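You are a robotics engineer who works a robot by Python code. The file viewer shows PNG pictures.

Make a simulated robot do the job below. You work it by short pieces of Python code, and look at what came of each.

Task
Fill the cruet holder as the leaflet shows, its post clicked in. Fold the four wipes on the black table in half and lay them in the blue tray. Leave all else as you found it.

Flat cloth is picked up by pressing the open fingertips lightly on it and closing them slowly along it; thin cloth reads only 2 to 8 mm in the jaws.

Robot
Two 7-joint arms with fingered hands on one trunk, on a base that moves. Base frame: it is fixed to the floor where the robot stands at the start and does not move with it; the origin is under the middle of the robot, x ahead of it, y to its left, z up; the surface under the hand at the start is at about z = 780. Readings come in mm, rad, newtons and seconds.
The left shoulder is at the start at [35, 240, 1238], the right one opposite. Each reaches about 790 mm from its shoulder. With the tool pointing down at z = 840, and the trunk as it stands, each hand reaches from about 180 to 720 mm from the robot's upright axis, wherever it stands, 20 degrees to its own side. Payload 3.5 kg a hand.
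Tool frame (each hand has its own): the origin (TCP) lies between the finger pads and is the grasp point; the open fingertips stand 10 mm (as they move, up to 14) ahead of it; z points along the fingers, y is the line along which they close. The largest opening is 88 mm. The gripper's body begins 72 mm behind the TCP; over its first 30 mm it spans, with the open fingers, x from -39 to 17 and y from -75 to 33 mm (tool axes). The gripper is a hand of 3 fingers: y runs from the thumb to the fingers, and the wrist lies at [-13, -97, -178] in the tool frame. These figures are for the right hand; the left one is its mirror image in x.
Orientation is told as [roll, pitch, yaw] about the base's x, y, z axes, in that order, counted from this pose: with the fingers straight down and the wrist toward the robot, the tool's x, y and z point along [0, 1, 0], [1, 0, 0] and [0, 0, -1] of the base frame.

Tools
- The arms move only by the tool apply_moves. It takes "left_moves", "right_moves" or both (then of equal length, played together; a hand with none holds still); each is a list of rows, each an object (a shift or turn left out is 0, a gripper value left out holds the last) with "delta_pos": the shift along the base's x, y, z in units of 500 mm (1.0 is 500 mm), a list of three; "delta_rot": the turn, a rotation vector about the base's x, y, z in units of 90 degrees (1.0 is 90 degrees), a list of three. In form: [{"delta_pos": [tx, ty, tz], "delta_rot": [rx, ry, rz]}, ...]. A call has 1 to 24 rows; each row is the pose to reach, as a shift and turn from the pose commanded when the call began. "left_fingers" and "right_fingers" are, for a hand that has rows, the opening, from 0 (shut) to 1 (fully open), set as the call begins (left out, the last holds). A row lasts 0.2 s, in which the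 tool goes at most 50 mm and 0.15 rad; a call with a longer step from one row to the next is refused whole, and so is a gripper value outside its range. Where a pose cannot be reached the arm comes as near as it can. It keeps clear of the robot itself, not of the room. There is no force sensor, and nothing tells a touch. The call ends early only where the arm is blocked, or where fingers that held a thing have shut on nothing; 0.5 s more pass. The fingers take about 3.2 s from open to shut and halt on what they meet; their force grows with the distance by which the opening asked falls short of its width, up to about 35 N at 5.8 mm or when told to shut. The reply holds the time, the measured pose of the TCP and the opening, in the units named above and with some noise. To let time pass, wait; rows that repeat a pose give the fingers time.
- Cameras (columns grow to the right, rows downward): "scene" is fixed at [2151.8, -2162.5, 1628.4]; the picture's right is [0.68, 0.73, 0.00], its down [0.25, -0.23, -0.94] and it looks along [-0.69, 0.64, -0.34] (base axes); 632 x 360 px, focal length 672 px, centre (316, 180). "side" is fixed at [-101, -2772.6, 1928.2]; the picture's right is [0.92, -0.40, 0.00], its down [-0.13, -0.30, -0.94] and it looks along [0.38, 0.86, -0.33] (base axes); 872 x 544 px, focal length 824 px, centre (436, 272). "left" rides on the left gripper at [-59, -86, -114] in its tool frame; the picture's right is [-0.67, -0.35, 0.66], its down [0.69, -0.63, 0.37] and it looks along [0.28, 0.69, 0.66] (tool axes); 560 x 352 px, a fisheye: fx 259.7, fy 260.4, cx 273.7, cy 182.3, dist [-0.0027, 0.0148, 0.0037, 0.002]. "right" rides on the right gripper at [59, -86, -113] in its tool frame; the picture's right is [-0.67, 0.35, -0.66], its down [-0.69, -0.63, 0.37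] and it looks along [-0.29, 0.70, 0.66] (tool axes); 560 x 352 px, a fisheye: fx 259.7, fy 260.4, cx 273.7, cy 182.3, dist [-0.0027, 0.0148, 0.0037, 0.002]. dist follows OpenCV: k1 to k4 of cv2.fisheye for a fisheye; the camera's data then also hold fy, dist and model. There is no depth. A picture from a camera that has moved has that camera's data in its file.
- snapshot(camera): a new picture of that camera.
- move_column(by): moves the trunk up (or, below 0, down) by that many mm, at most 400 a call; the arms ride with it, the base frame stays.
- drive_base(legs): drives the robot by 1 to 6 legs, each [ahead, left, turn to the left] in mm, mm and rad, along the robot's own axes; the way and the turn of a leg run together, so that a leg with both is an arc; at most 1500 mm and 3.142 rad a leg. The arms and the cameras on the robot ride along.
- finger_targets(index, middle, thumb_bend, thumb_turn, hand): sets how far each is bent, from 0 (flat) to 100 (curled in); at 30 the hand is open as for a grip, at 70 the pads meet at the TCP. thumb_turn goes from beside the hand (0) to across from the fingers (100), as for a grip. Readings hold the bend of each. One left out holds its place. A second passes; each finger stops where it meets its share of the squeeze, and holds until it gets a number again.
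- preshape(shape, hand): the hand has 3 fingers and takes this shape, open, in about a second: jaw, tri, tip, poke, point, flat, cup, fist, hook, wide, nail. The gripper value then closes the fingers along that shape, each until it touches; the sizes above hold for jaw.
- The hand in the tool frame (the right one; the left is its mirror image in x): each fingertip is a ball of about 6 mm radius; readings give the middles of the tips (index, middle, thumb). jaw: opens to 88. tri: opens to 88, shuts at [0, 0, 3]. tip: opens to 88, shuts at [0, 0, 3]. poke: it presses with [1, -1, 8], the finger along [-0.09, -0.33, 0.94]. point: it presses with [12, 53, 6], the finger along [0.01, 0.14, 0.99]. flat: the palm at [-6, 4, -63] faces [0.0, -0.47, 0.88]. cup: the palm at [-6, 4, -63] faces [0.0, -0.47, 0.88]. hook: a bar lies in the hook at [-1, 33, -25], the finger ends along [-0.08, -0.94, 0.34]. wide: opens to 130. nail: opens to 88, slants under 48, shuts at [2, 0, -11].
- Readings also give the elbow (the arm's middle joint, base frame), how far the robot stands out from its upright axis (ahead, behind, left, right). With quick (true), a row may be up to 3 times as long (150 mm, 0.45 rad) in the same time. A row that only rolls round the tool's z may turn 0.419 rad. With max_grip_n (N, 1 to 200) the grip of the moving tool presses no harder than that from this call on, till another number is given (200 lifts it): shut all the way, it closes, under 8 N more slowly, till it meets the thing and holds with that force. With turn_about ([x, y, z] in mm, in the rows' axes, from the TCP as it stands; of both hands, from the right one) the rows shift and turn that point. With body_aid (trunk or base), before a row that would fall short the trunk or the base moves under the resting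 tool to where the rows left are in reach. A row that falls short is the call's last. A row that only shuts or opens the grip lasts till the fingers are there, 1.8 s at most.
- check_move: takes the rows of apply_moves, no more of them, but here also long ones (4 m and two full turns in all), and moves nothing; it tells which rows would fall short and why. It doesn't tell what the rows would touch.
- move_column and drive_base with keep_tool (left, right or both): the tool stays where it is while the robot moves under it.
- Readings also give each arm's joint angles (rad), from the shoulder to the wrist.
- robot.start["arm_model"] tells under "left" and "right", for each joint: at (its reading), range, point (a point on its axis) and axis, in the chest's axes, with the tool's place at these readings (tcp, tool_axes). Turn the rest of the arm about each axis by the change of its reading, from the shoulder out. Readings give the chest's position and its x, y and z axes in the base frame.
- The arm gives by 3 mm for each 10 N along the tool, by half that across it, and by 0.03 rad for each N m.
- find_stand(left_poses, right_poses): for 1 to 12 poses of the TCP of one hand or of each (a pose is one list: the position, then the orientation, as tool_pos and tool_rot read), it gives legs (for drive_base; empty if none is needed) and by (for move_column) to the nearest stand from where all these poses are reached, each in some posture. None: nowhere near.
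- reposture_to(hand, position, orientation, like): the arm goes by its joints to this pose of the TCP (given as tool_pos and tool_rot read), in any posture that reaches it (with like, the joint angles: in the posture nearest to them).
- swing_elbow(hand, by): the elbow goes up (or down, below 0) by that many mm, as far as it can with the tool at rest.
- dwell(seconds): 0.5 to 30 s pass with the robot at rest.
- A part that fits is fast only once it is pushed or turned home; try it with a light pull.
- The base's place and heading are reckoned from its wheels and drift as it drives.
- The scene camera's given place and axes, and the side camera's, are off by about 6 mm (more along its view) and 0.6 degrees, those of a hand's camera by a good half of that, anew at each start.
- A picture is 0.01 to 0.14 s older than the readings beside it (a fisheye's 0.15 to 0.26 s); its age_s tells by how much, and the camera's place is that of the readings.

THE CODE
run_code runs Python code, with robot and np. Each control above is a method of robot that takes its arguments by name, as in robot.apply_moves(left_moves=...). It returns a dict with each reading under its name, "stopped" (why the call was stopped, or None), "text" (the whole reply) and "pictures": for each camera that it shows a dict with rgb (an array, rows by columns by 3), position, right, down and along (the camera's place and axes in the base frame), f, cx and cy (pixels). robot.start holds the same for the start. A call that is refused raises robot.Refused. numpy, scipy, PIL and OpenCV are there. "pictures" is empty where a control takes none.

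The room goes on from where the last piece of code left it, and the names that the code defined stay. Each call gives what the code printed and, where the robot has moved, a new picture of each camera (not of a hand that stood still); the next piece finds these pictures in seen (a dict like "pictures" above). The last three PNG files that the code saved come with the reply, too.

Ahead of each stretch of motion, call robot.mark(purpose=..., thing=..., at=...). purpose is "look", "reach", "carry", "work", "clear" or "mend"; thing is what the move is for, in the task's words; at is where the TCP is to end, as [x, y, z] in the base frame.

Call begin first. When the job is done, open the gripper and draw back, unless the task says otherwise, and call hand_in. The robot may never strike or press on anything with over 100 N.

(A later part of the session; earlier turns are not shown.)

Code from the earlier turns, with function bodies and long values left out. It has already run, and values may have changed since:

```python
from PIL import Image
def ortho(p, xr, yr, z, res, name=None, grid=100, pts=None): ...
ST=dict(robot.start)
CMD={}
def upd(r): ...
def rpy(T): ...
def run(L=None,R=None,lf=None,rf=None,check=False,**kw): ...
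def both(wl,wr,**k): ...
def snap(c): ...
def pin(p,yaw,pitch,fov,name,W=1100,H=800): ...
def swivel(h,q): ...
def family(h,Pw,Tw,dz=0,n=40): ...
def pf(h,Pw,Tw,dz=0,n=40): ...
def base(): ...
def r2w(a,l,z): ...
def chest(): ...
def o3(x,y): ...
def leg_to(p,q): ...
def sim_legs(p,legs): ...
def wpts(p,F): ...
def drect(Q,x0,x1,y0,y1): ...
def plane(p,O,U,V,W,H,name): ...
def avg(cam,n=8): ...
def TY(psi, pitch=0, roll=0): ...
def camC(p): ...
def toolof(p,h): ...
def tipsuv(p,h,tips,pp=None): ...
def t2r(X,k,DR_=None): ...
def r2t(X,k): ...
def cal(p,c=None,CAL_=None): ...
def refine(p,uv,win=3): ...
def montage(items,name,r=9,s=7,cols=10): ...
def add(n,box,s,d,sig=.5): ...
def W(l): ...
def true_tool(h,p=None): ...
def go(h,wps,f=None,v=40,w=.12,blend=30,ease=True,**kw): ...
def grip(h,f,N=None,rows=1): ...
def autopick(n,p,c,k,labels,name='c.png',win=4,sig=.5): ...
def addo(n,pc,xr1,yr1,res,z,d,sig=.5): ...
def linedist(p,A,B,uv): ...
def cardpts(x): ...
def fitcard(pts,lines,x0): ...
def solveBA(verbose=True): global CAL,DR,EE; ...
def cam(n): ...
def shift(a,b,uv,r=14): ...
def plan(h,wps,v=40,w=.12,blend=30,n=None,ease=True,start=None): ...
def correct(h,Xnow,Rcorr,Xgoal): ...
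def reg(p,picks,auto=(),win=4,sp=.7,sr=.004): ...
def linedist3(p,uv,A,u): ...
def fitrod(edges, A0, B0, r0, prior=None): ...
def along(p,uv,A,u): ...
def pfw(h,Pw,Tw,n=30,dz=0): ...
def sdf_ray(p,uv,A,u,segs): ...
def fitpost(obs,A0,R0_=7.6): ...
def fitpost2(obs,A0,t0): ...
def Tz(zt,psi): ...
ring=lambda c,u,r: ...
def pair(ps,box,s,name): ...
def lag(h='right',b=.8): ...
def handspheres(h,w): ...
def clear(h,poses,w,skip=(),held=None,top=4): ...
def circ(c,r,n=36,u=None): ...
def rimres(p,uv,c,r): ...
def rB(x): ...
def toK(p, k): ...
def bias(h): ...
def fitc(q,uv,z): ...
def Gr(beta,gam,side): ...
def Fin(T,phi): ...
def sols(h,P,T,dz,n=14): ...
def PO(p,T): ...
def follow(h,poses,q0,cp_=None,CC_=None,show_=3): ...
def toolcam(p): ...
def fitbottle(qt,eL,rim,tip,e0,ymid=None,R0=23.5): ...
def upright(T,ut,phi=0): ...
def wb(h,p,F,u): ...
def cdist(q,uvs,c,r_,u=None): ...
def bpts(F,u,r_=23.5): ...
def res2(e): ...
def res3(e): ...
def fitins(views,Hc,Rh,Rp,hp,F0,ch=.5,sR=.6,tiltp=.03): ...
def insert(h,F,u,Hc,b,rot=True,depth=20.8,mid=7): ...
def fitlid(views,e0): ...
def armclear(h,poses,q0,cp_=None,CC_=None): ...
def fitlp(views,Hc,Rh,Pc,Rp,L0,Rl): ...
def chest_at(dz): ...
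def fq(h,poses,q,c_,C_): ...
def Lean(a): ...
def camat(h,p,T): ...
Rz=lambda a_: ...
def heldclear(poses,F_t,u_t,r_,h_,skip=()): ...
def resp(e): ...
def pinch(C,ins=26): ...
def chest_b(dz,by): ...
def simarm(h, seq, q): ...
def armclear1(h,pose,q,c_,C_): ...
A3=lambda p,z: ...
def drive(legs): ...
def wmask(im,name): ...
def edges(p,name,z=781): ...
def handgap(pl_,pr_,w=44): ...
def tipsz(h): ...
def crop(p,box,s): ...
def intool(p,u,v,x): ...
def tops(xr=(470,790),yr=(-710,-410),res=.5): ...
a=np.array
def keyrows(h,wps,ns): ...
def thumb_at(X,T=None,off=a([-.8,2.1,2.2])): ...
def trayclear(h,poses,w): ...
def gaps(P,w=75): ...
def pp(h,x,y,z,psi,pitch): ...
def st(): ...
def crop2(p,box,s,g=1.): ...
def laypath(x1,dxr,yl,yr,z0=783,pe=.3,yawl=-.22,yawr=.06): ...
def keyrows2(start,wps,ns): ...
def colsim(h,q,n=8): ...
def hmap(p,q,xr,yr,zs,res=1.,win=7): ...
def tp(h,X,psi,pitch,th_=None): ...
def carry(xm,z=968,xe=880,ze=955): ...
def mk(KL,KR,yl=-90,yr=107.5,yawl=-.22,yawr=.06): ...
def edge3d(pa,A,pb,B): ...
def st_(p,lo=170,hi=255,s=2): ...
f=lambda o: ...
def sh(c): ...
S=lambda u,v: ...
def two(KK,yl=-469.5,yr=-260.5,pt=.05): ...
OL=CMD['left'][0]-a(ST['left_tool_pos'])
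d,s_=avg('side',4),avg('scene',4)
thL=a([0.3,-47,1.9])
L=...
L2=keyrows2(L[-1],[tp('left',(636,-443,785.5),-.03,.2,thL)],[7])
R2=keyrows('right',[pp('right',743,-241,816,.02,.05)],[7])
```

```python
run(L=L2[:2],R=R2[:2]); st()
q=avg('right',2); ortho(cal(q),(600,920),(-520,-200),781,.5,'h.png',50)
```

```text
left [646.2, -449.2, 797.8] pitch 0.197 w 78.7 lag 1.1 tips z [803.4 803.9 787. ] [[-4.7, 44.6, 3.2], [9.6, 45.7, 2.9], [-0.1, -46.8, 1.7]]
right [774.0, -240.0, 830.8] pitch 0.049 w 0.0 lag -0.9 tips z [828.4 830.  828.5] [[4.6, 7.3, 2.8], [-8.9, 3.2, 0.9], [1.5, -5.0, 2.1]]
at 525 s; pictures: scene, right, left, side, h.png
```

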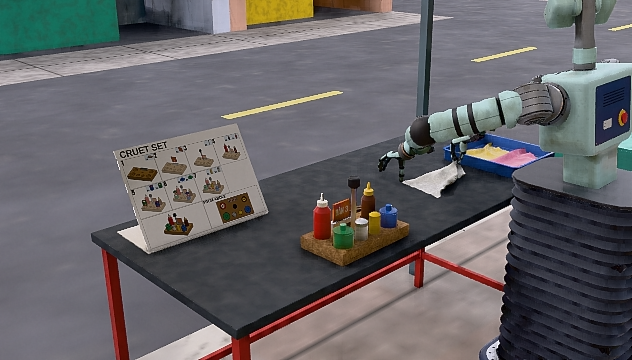

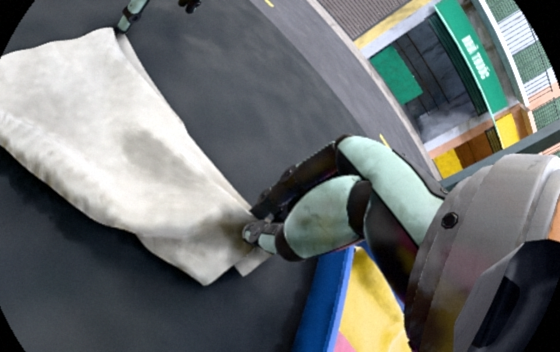

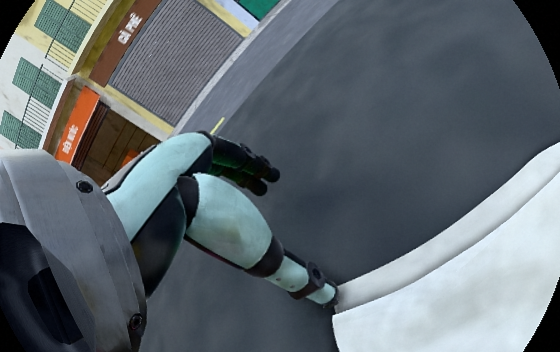

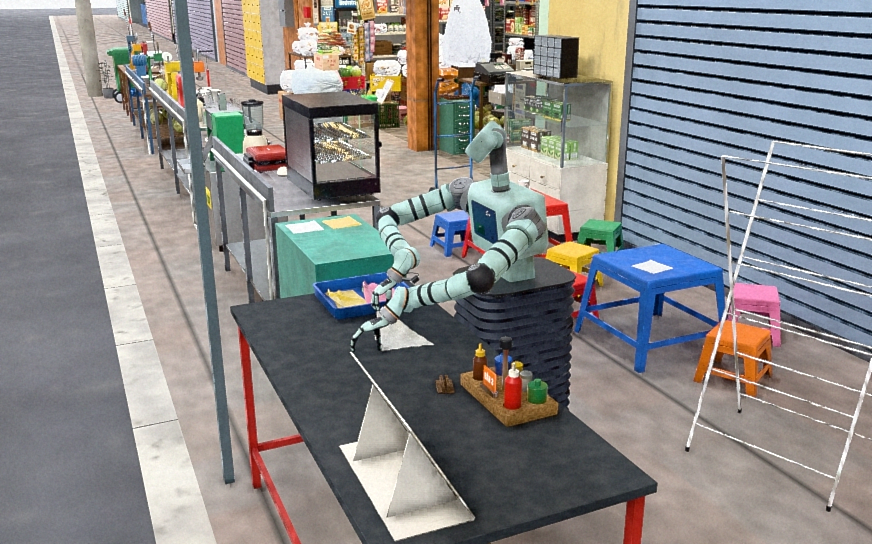

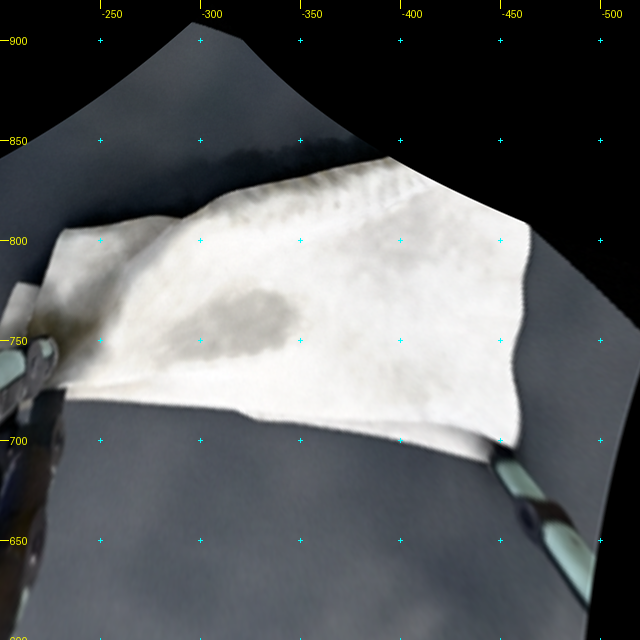

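```python
run(L=L2[2:],R=R2[2:]); st()
p,q=tops((600,920),(-520,-200),0.5)
d,s_=avg('side',4),avg('scene',4)
Image.fromarray(np.concatenate([crop2(d,(350,285,440,375),7),crop2(s_,(380,125,470,215),7,.7)],1)).save('ds.png')
```

```text
left [590.7, -441.9, 797.2] pitch 0.199 w 78.9 lag 0.5 tips z [802.9 803.4 784.8] [[-4.7, 44.6, 3.2], [9.6, 45.7, 2.9], [0.0, -45.9, 3.4]]
right [743.4, -240.7, 815.3] pitch 0.049 w 0.0 lag -0.7 tips z [812.9 814.5 813. ] [[4.6, 7.3, 2.8], [-8.9, 3.2, 0.9], [1.5, -5.0, 2.1]]
at 527 s; pictures: scene, right, left, side, h.png, ds.png
```

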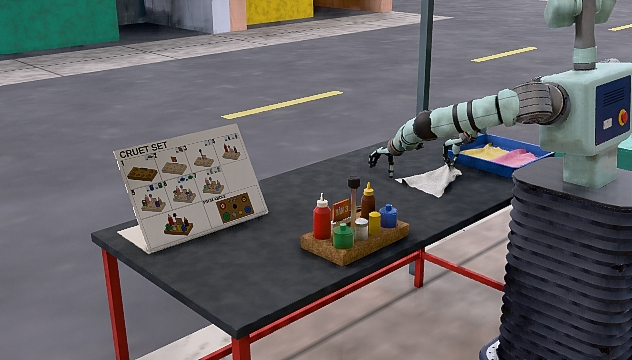

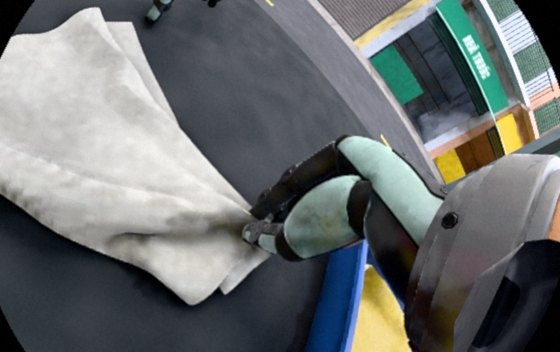

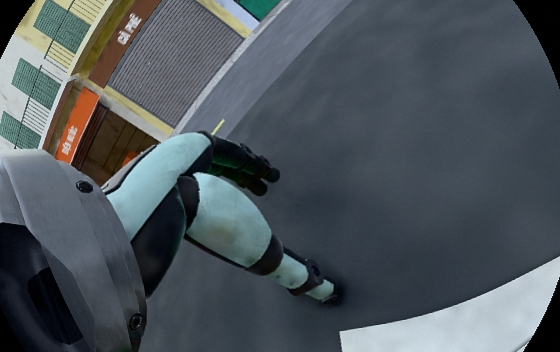

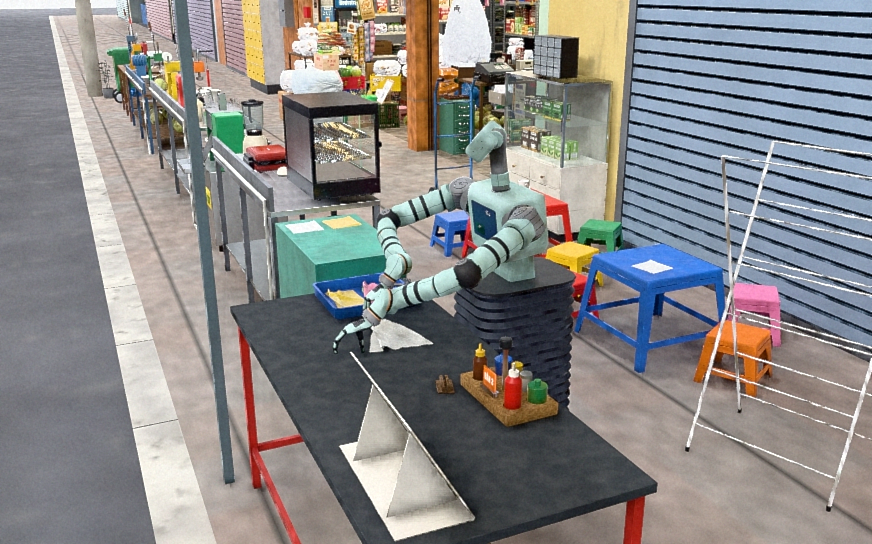

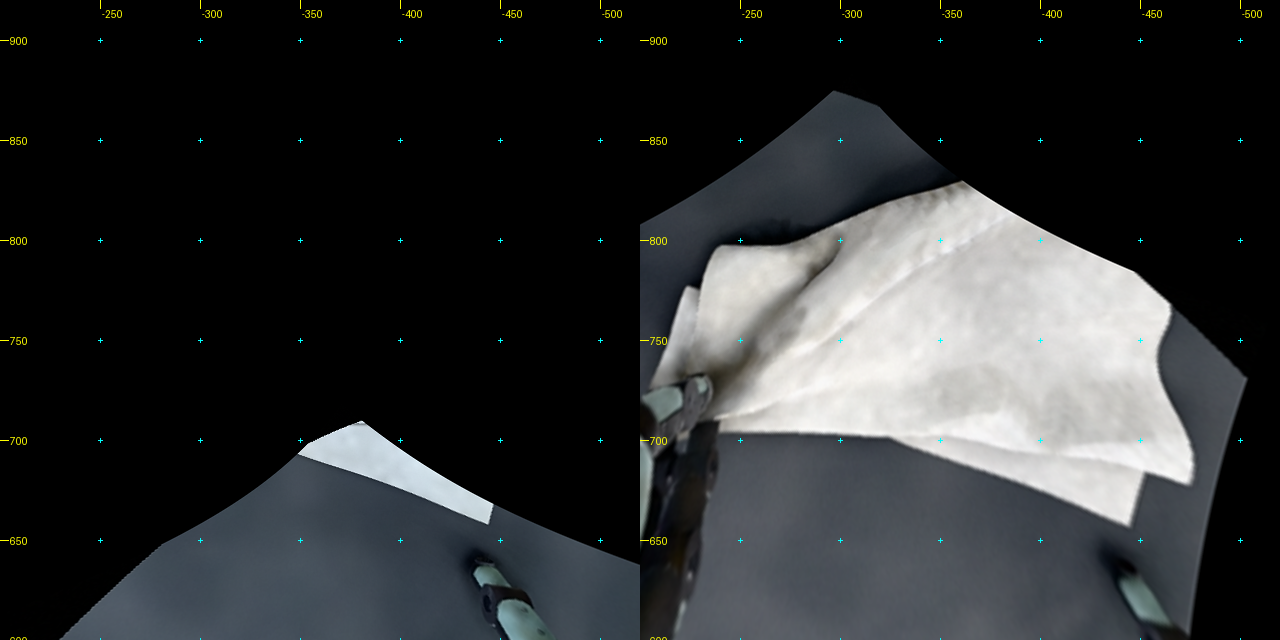

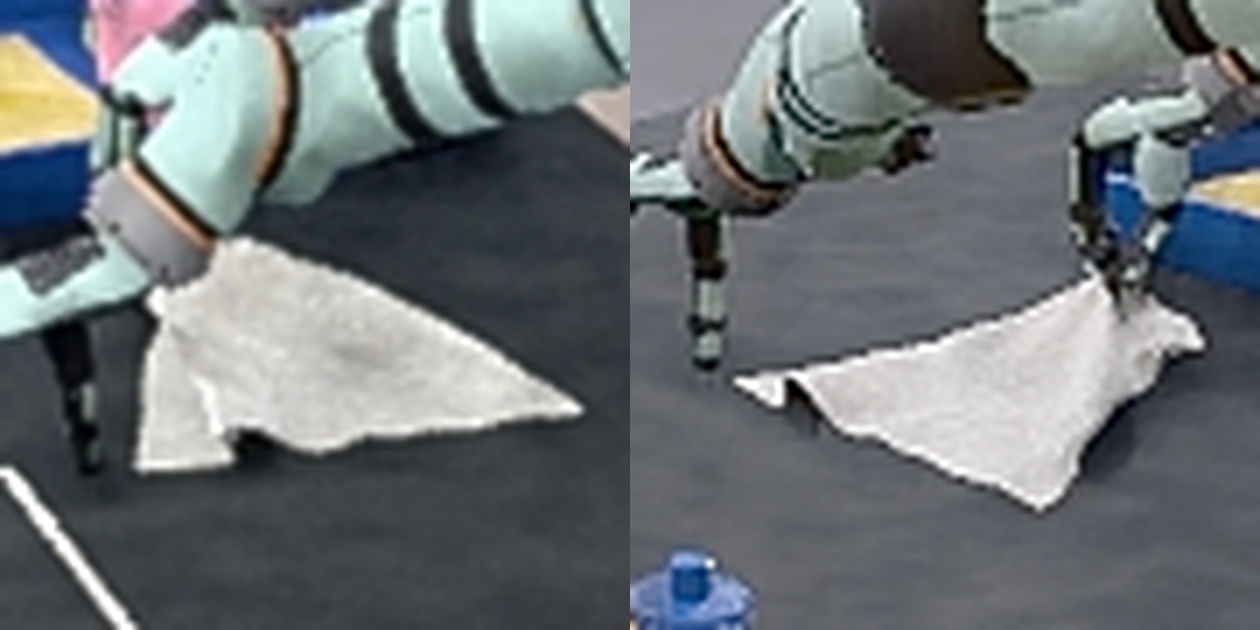

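```python
L=keyrows('left',[tp('left',(642,-441,799),-.03,.2,thL),tp('left',(672,-435,799),-.03,.2,thL),tp('left',(675,-435,785.5),-.03,.2,thL),tp('left',(644,-442,785.5),-.03,.2,thL)],[1,1,2,4])
R=keyrows('right',[pp('right',743,-241,816,.02,.05),pp('right',742,-244,810,.02,.05)],[4,4])
robot.mark(purpose='mend',thing='white wipe',at=[float(v) for v in L[-1][0]])
run(L=L,R=R); st()
L=keyrows('left',[tp('left',(648,-442,805),-.03,.2,thL),pp('left',700,-440,835,-.06,.1),pp('left',760,-440,840,-.07,.04)],[1,3,2])
print(gaps(dict(L=L,R=[CMD['right']]*len(L)),80))
run(L=L,lf=.5); st()
p,q=tops((600,920),(-520,-200),0.5)
d,s_=avg('side',4),avg('scene',4)
Image.fromarray(np.concatenate([crop2(d,(350,285,440,375),7),crop2(s_,(380,125,470,215),7,.7)],1)).save('ds.png')
```

```text
left [598.7, -441.3, 797.7] pitch 0.196 w 77.7 lag 1.0 tips z [803.2 803.8 786.4] [[-4.7, 44.6, 3.2], [9.6, 45.7, 2.9], [0.3, -46.7, 2.2]]
right [742.1, -243.7, 808.4] pitch 0.051 w 0.0 lag -1.6 tips z [806.  807.6 806.1] [[4.6, 7.3, 2.8], [-8.9, 3.2, 0.9], [1.5, -5.0, 2.1]]
[92, 70, 49, 35, 30, 33]
left [759.9, -439.5, 840.4] pitch 0.047 w 43.5 lag 0.4 tips z [838.7 838.9 837.2] [[-4.5, 27.8, 3.0], [9.6, 27.4, 2.8], [-1.0, -27.6, 1.9]]
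right [741.8, -243.6, 808.6] pitch 0.049 w 0.0 lag -1.4 tips z [806.2 807.8 806.3] [[4.6, 7.3, 2.8], [-8.9, 3.2, 0.9], [1.5, -5.0, 2.1]]
at 532 s; pictures: scene, right, left, side, h.png, ds.png
```

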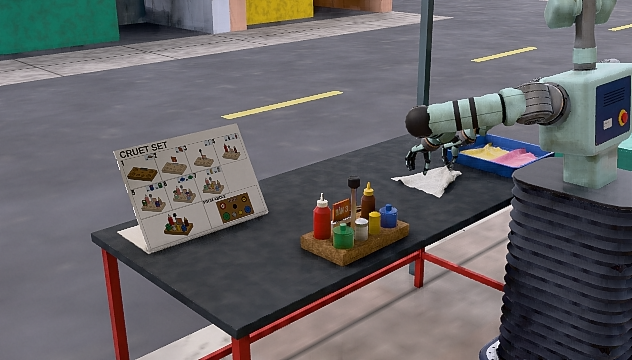

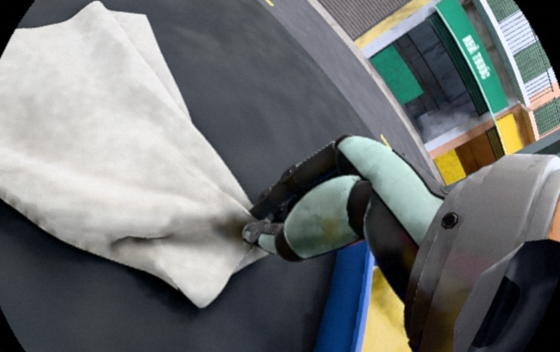

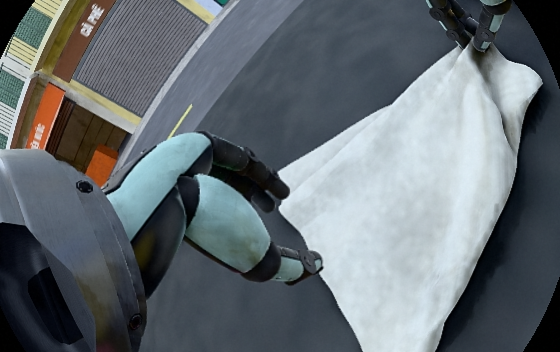

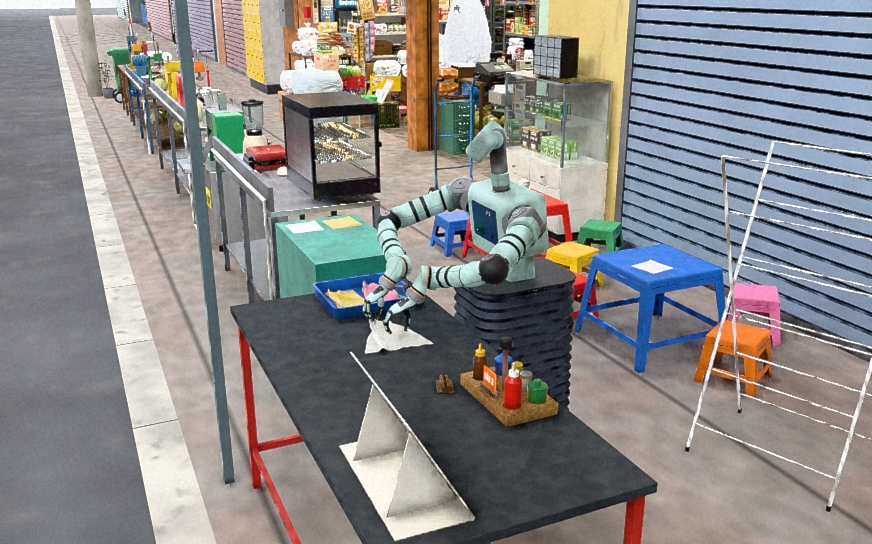

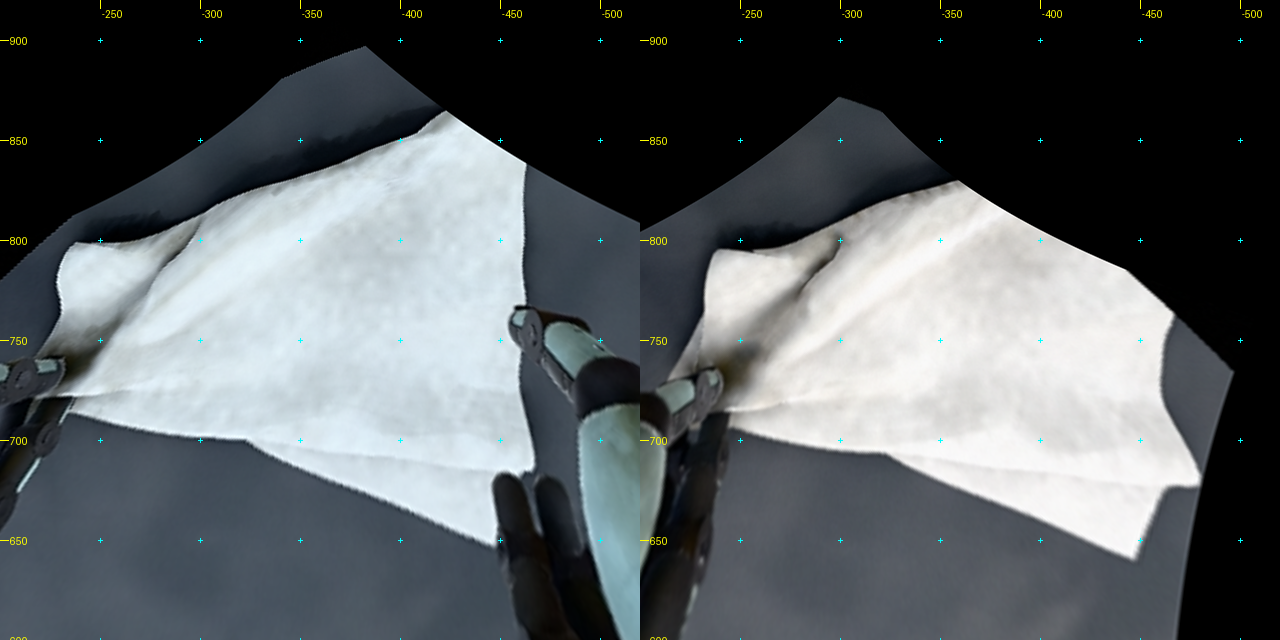

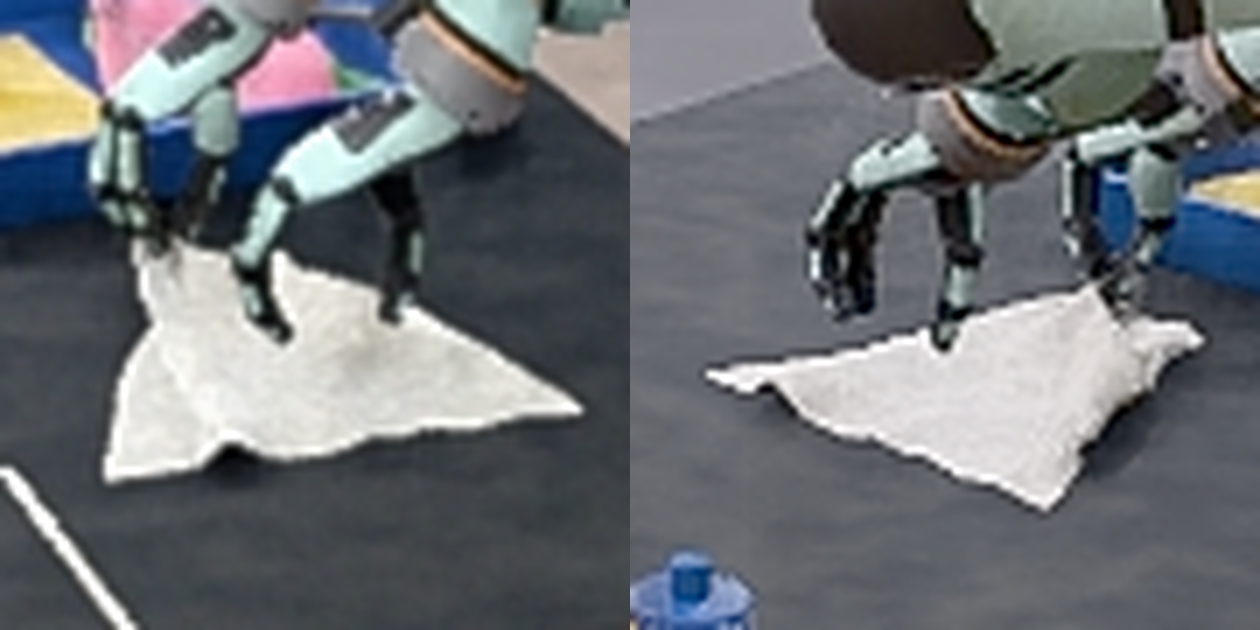

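```python
L=keyrows('left',[pp('left',720,-440,812,-.08,-.02)],[3]); run(L=L,lf=.16)
upd(robot.finger_targets(index=69,middle=69,thumb_bend=31,hand='left')); st(); print(ST['left_bend'])
OL=CMD['left'][0]-a(ST['left_tool_pos']); print(OL)
T=a(ST['left_fingertips']); fL=T[:2].mean(0); zl=785.3+(T[:2,2].max()-fL[2])*.6
L=keyrows('left',[tp('left',(704,-441,798),-.08,-.06,fL),tp('left',(704,-441,zl),-.08,-.06,fL)],[1,3])
print(gaps(dict(L=L,R=[CMD['right']]*len(L)),50))
robot.mark(purpose='mend',thing='white wipe',at=[float(v) for v in L[-1][0]])
run(L=L); st(); print(tipsz('left').round(1))
L=keyrows('left',[tp('left',(731,-441,zl),-.08,-.06,fL)],[6]); run(L=L); st(); print(tipsz('left').round(1))
p,q=tops((600,920),(-520,-200),0.5)
d,s_=avg('side',4),avg('scene',4)
Image.fromarray(np.concatenate([crop2(d,(350,285,440,375),7),crop2(s_,(380,125,470,215),7,.7)],1)).save('ds.png')
```

```text
left [720.3, -439.3, 812.4] pitch -0.016 w 39.6 lag 0.4 tips z [808.5 807.9 810.9] [[-4.3, 7.2, 3.8], [8.5, 6.9, 4.4], [7.4, -45.8, 2.2]]
right [741.7, -243.6, 808.5] pitch 0.049 w 0.0 lag -1.5 tips z [806.1 807.7 806.2] [[4.6, 7.3, 2.8], [-8.9, 3.2, 0.9], [1.5, -5.0, 2.1]]
[68.0, 69.0, 35.0, 100.0]
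[ 0.38  0.51 -1.12]
[38, 38, 38, 38]
left [709.8, -439.3, 790.7] pitch -0.052 w 40.5 lag 0.7 tips z [786.2 787.2 792.4] [[-4.4, 6.4, 4.2], [9.2, 5.6, 3.2], [6.6, -47.6, 0.7]]
right [741.5, -243.5, 809.0] pitch 0.051 w 0.0 lag -1.0 tips z [806.6 808.2 806.7] [[4.6, 7.3, 2.8], [-8.9, 3.2, 0.9], [1.5, -5.0, 2.1]]
[[ 703.8 -434.6  786.2]
 [ 703.9 -448.2  787.2]
 [ 757.  -448.2  792.4]]
left [736.1, -439.2, 791.1] pitch -0.051 w 41.4 lag 1.1 tips z [787.5 786.7 792.8] [[-6.4, 7.0, 3.3], [8.9, 8.2, 4.0], [6.6, -47.6, 0.7]]
right [741.8, -243.5, 808.5] pitch 0.049 w 0.0 lag -1.5 tips z [806.1 807.7 806.2] [[4.6, 7.3, 2.8], [-8.9, 3.2, 0.9], [1.5, -5.0, 2.1]]
[[ 729.6 -432.5  787.5]
 [ 727.7 -447.7  786.7]
 [ 783.3 -448.1  792.8]]
at 536 s; pictures: scene, left, side, h.png, ds.png
```

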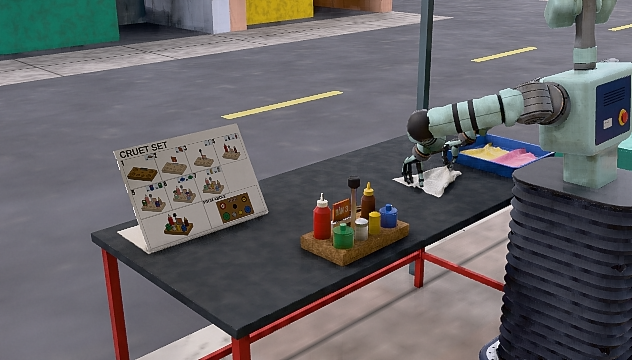

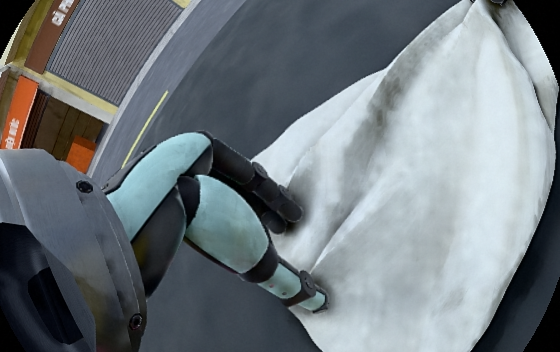

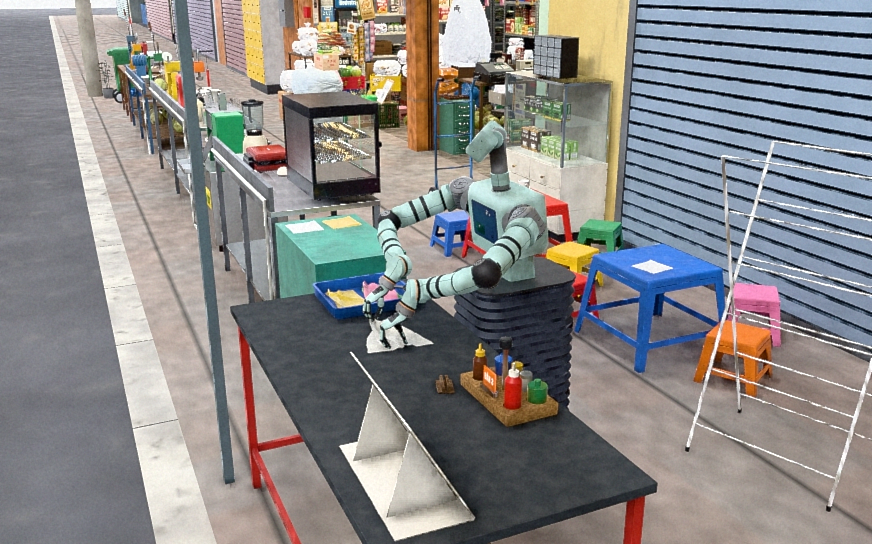

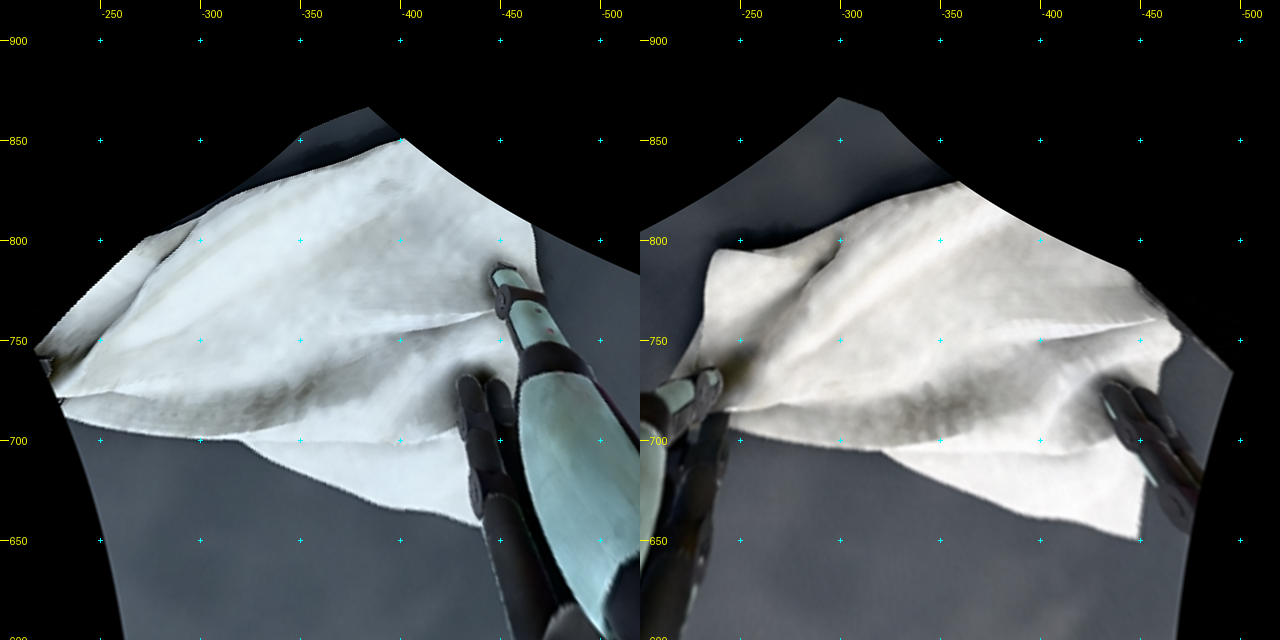

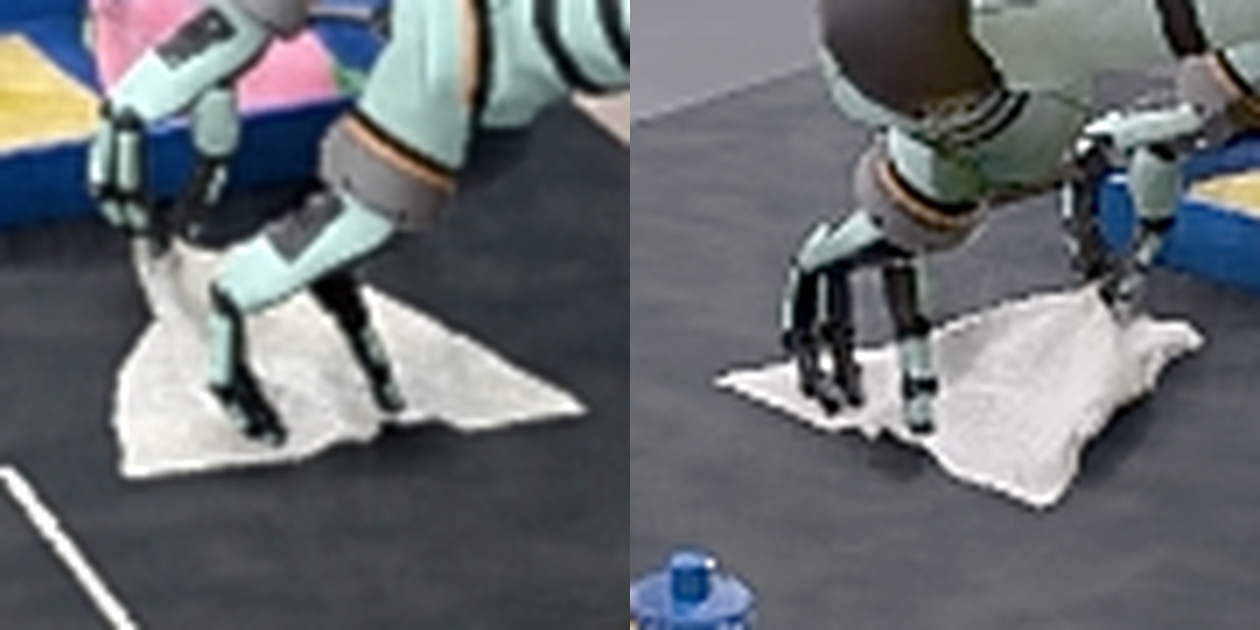

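```python
T=a(ST['left_fingertips']); fL=T[:2].mean(0)
L=keyrows('left',[tp('left',(729.5,-441,784.8),-.08,.04,fL)],[3]); run(L=L); st(); print(tipsz('left').round(1))
robot.mark(purpose='work',thing='white wipe',at=[float(v) for v in L[-1][0]])
upd(robot.finger_targets(thumb_bend=56,hand='left')); st(); print(tipsz('left').round(1))
p,q=tops((600,920),(-520,-200),0.5)
d,s_=avg('side',4),avg('scene',4)
Image.fromarray(np.concatenate([crop2(d,(350,285,440,375),7),crop2(s_,(380,125,470,215),7,.7)],1)).save('ds.png')
```

```text
left [736.8, -439.5, 790.1] pitch 0.045 w 41.4 lag 2.0 tips z [787.1 788.1 787.3] [[-6.4, 7.0, 3.3], [8.8, 7.7, 2.4], [6.6, -47.6, 0.7]]
right [742.0, -243.3, 808.7] pitch 0.051 w 0.0 lag -1.3 tips z [806.3 807.9 806.4] [[4.6, 7.3, 2.8], [-8.9, 3.2, 0.9], [1.5, -5.0, 2.1]]
[[ 730.  -432.8  787.1]
 [ 728.6 -447.9  788.1]
 [ 783.9 -448.4  787.3]]
left [738.8, -439.9, 790.7] pitch 0.035 w 24.6 lag 2.6 tips z [787.6 787.2 787.2] [[-6.4, 7.0, 3.3], [9.3, 6.6, 3.8], [5.2, -31.7, 2.4]]
right [742.3, -243.6, 808.8] pitch 0.051 w 0.0 lag -1.2 tips z [806.4 808.  806.5] [[4.6, 7.3, 2.8], [-8.9, 3.2, 0.9], [1.5, -5.0, 2.1]]
[[ 732.  -433.2  787.6]
 [ 731.6 -448.9  787.2]
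 [ 770.1 -446.6  787.2]]
at 539 s; pictures: scene, left, side, h.png, ds.png
```

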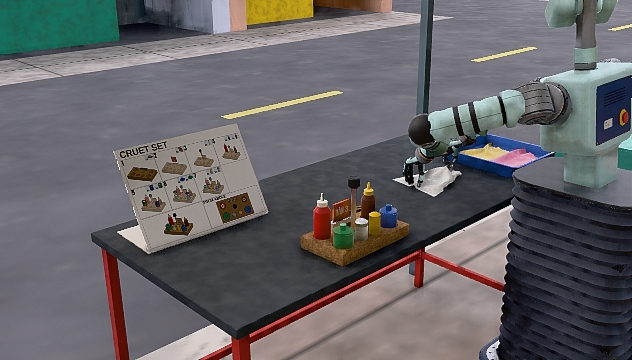

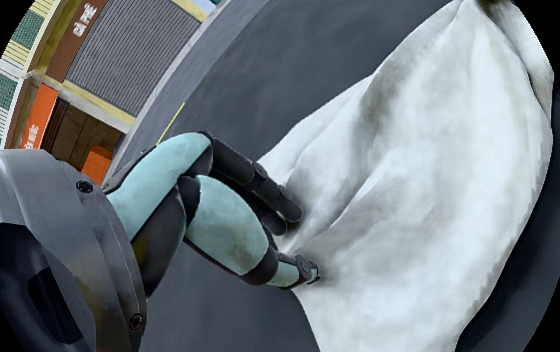

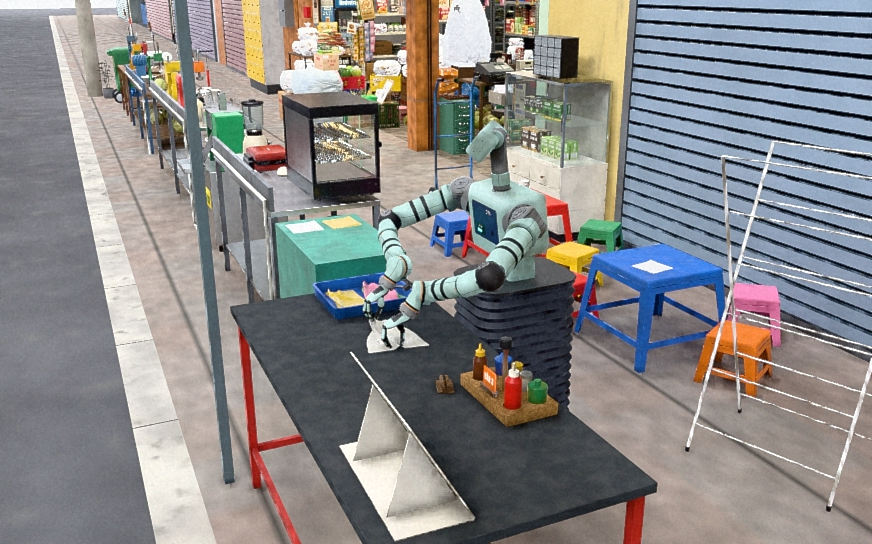

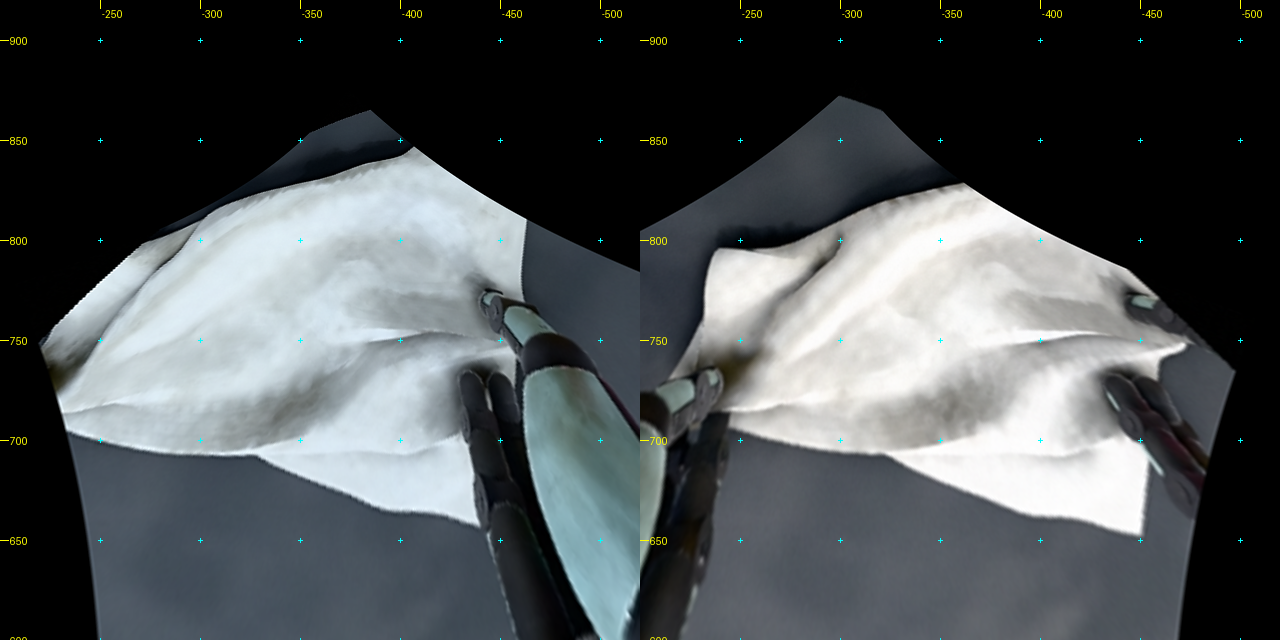

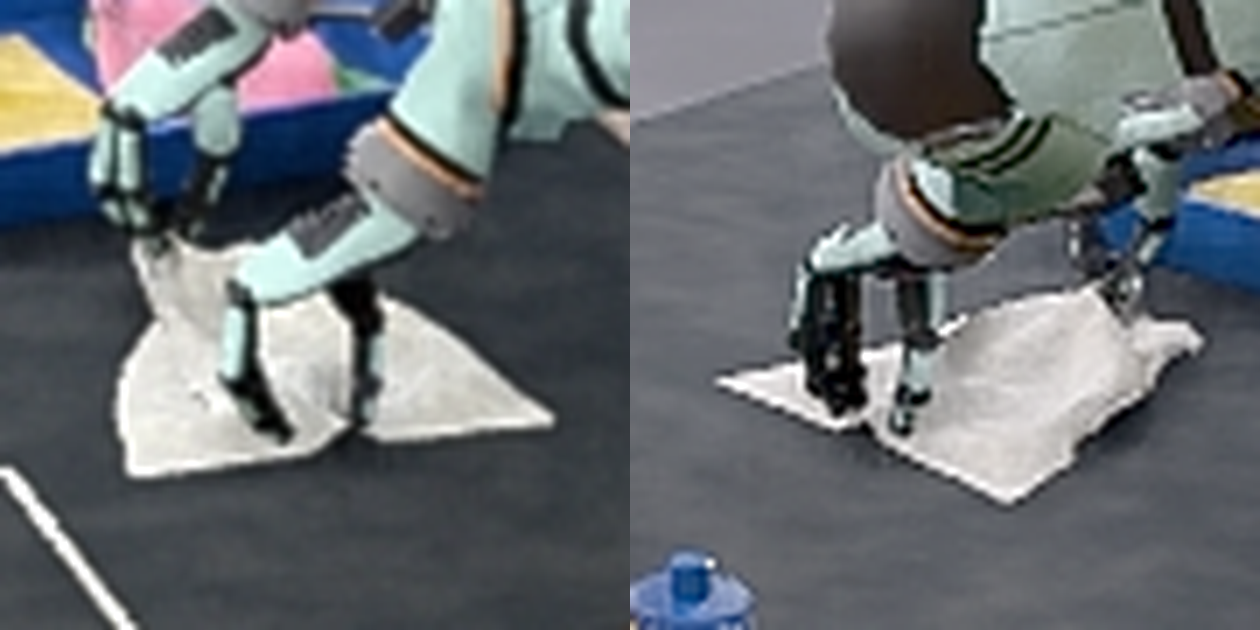

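```python
upd(robot.finger_targets(thumb_bend=73,hand='left')); st()
upd(robot.finger_targets(thumb_bend=75,index=73,middle=71,hand='left')); st(); print(ST['left_bend'],ST['right_bend'])
p,q=tops((600,920),(-520,-200),0.5)
Image.fromarray(np.concatenate([crop2(p,(170,110,400,340),3,1.1),crop2(q,(0,0,230,230),3,1.1)],1)).save('raw.png')
```

```text
left [738.0, -439.9, 790.2] pitch 0.042 w 0.0 lag 2.1 tips z [786.2 788.2 788.2] [[-5.1, 8.6, 4.4], [9.9, 7.4, 2.3], [1.6, -4.2, 1.8]]
right [742.1, -243.8, 809.1] pitch 0.051 w 0.0 lag -0.9 tips z [806.7 808.3 806.8] [[4.6, 7.3, 2.8], [-8.9, 3.2, 0.9], [1.5, -5.0, 2.1]]
left [737.8, -440.1, 789.6] pitch 0.042 w 0.0 lag 1.5 tips z [788.4 787.8 788.9] [[-6.0, 7.1, 1.5], [9.2, 5.4, 2.0], [0.9, -5.3, 0.5]]
right [742.0, -243.8, 809.0] pitch 0.051 w 0.0 lag -1.0 tips z [806.6 808.2 806.7] [[4.6, 7.3, 2.8], [-8.9, 3.2, 0.9], [1.5, -5.0, 2.1]]
[71.0, 70.0, 68.0, 100.0] [69.0, 72.0, 71.0, 100.0]
at 541 s; pictures: scene, left, side, h.png, raw.png
```

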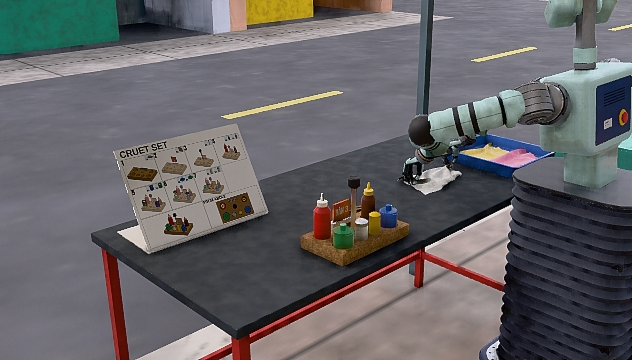

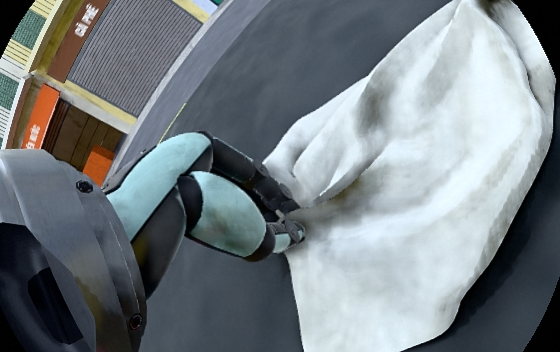

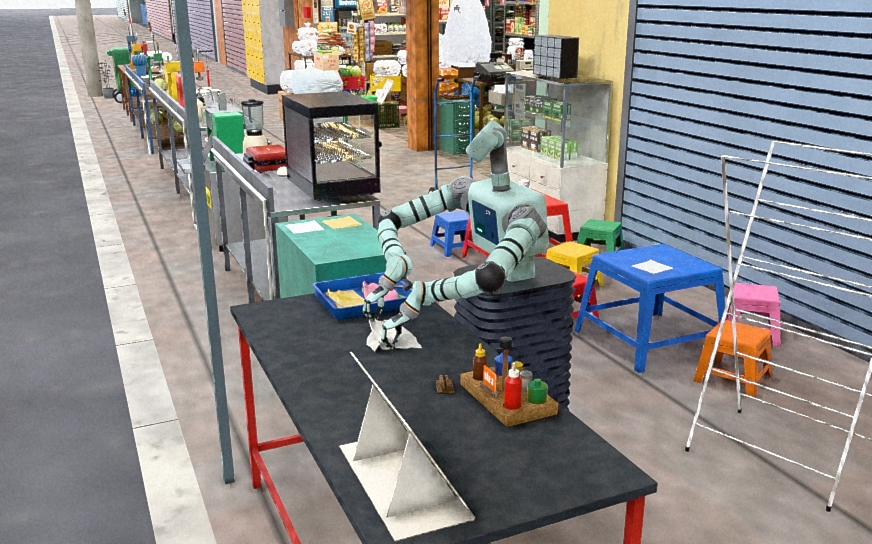

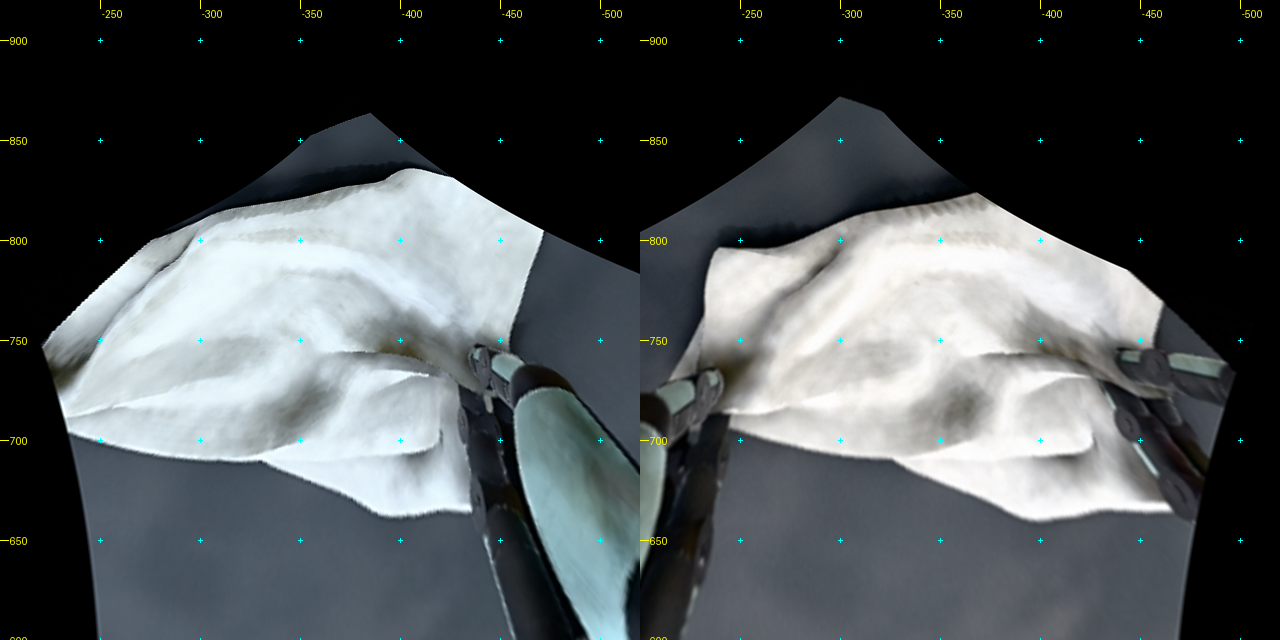

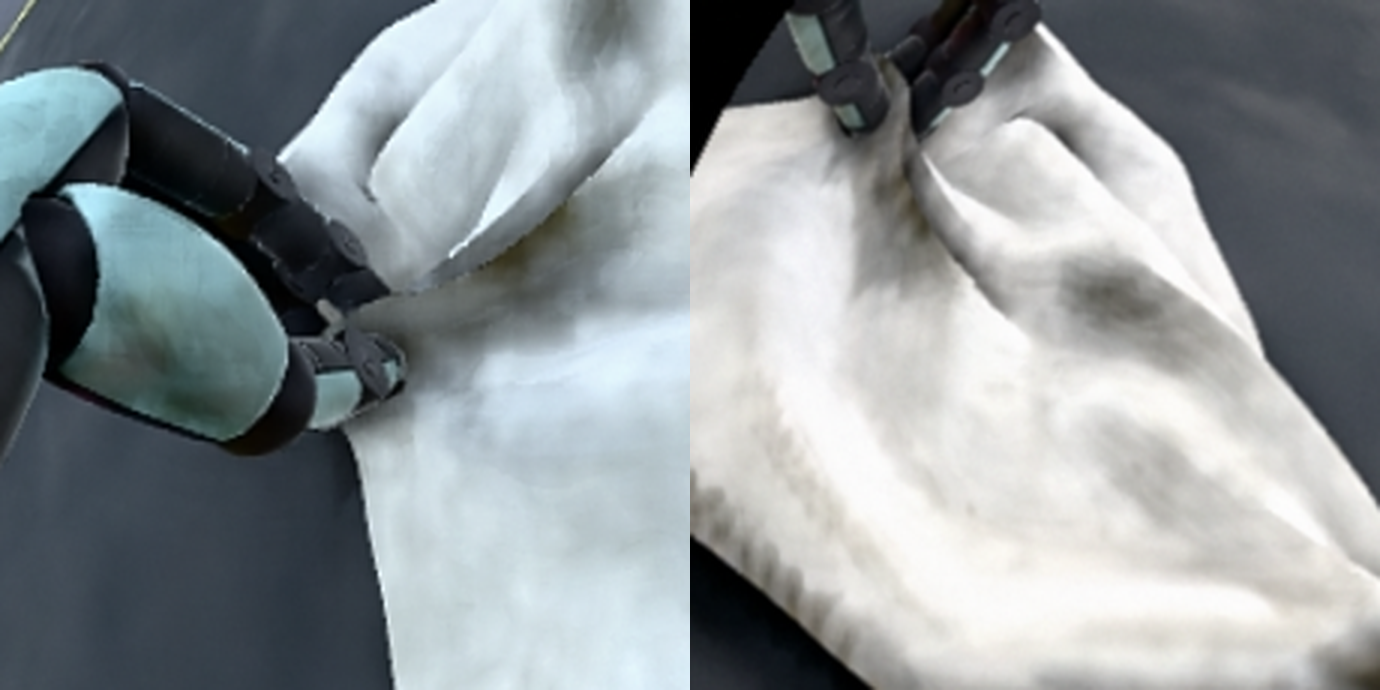

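```python
wl=[pp('left',738,-441,808,-.08,.04),pp('left',740,-446,860,-.08,.05),pp('left',740,-449,945,-.08,.05)]; wr=[pp('right',742,-243.6,815,.02,.05),pp('right',742,-242,860,.02,.05),pp('right',742,-241,945,.02,.05)]
P=dict(L=keyrows('left',wl,[2,3,4]),R=keyrows('right',wr,[2,3,4]))
robot.mark(purpose='work',thing='white wipe',at=[float(v) for v in P['R'][-1][0]])
run(**P); st()
p,q,d,s_=avg('left',2),avg('right',2),avg('side',4),avg('scene',4)
p,q=avg('left',3),avg('right',3)
Image.fromarray(np.concatenate([crop2(p,(0,0,560,352),2,.7),crop2(q,(0,0,560,352),2,.7)],0)).save('raw.png')
Image.fromarray(np.concatenate([crop2(d,(345,270,425,350),8),crop2(s_,(390,105,470,185),8,.7)],1)).save('ds.png')
```

```text
left [740.2, -449.3, 945.4] pitch 0.051 w 0.0 lag 0.4 tips z [944.3 943.7 944.6] [[-6.0, 7.1, 1.5], [9.2, 5.4, 2.0], [0.9, -5.3, 0.5]]
right [742.0, -241.2, 943.9] pitch 0.051 w 0.0 lag -1.1 tips z [941.5 943.1 941.6] [[4.6, 7.3, 2.8], [-8.9, 3.2, 0.9], [1.5, -5.0, 2.1]]
at 545 s; pictures: scene, right, left, side, raw.png, ds.png
```

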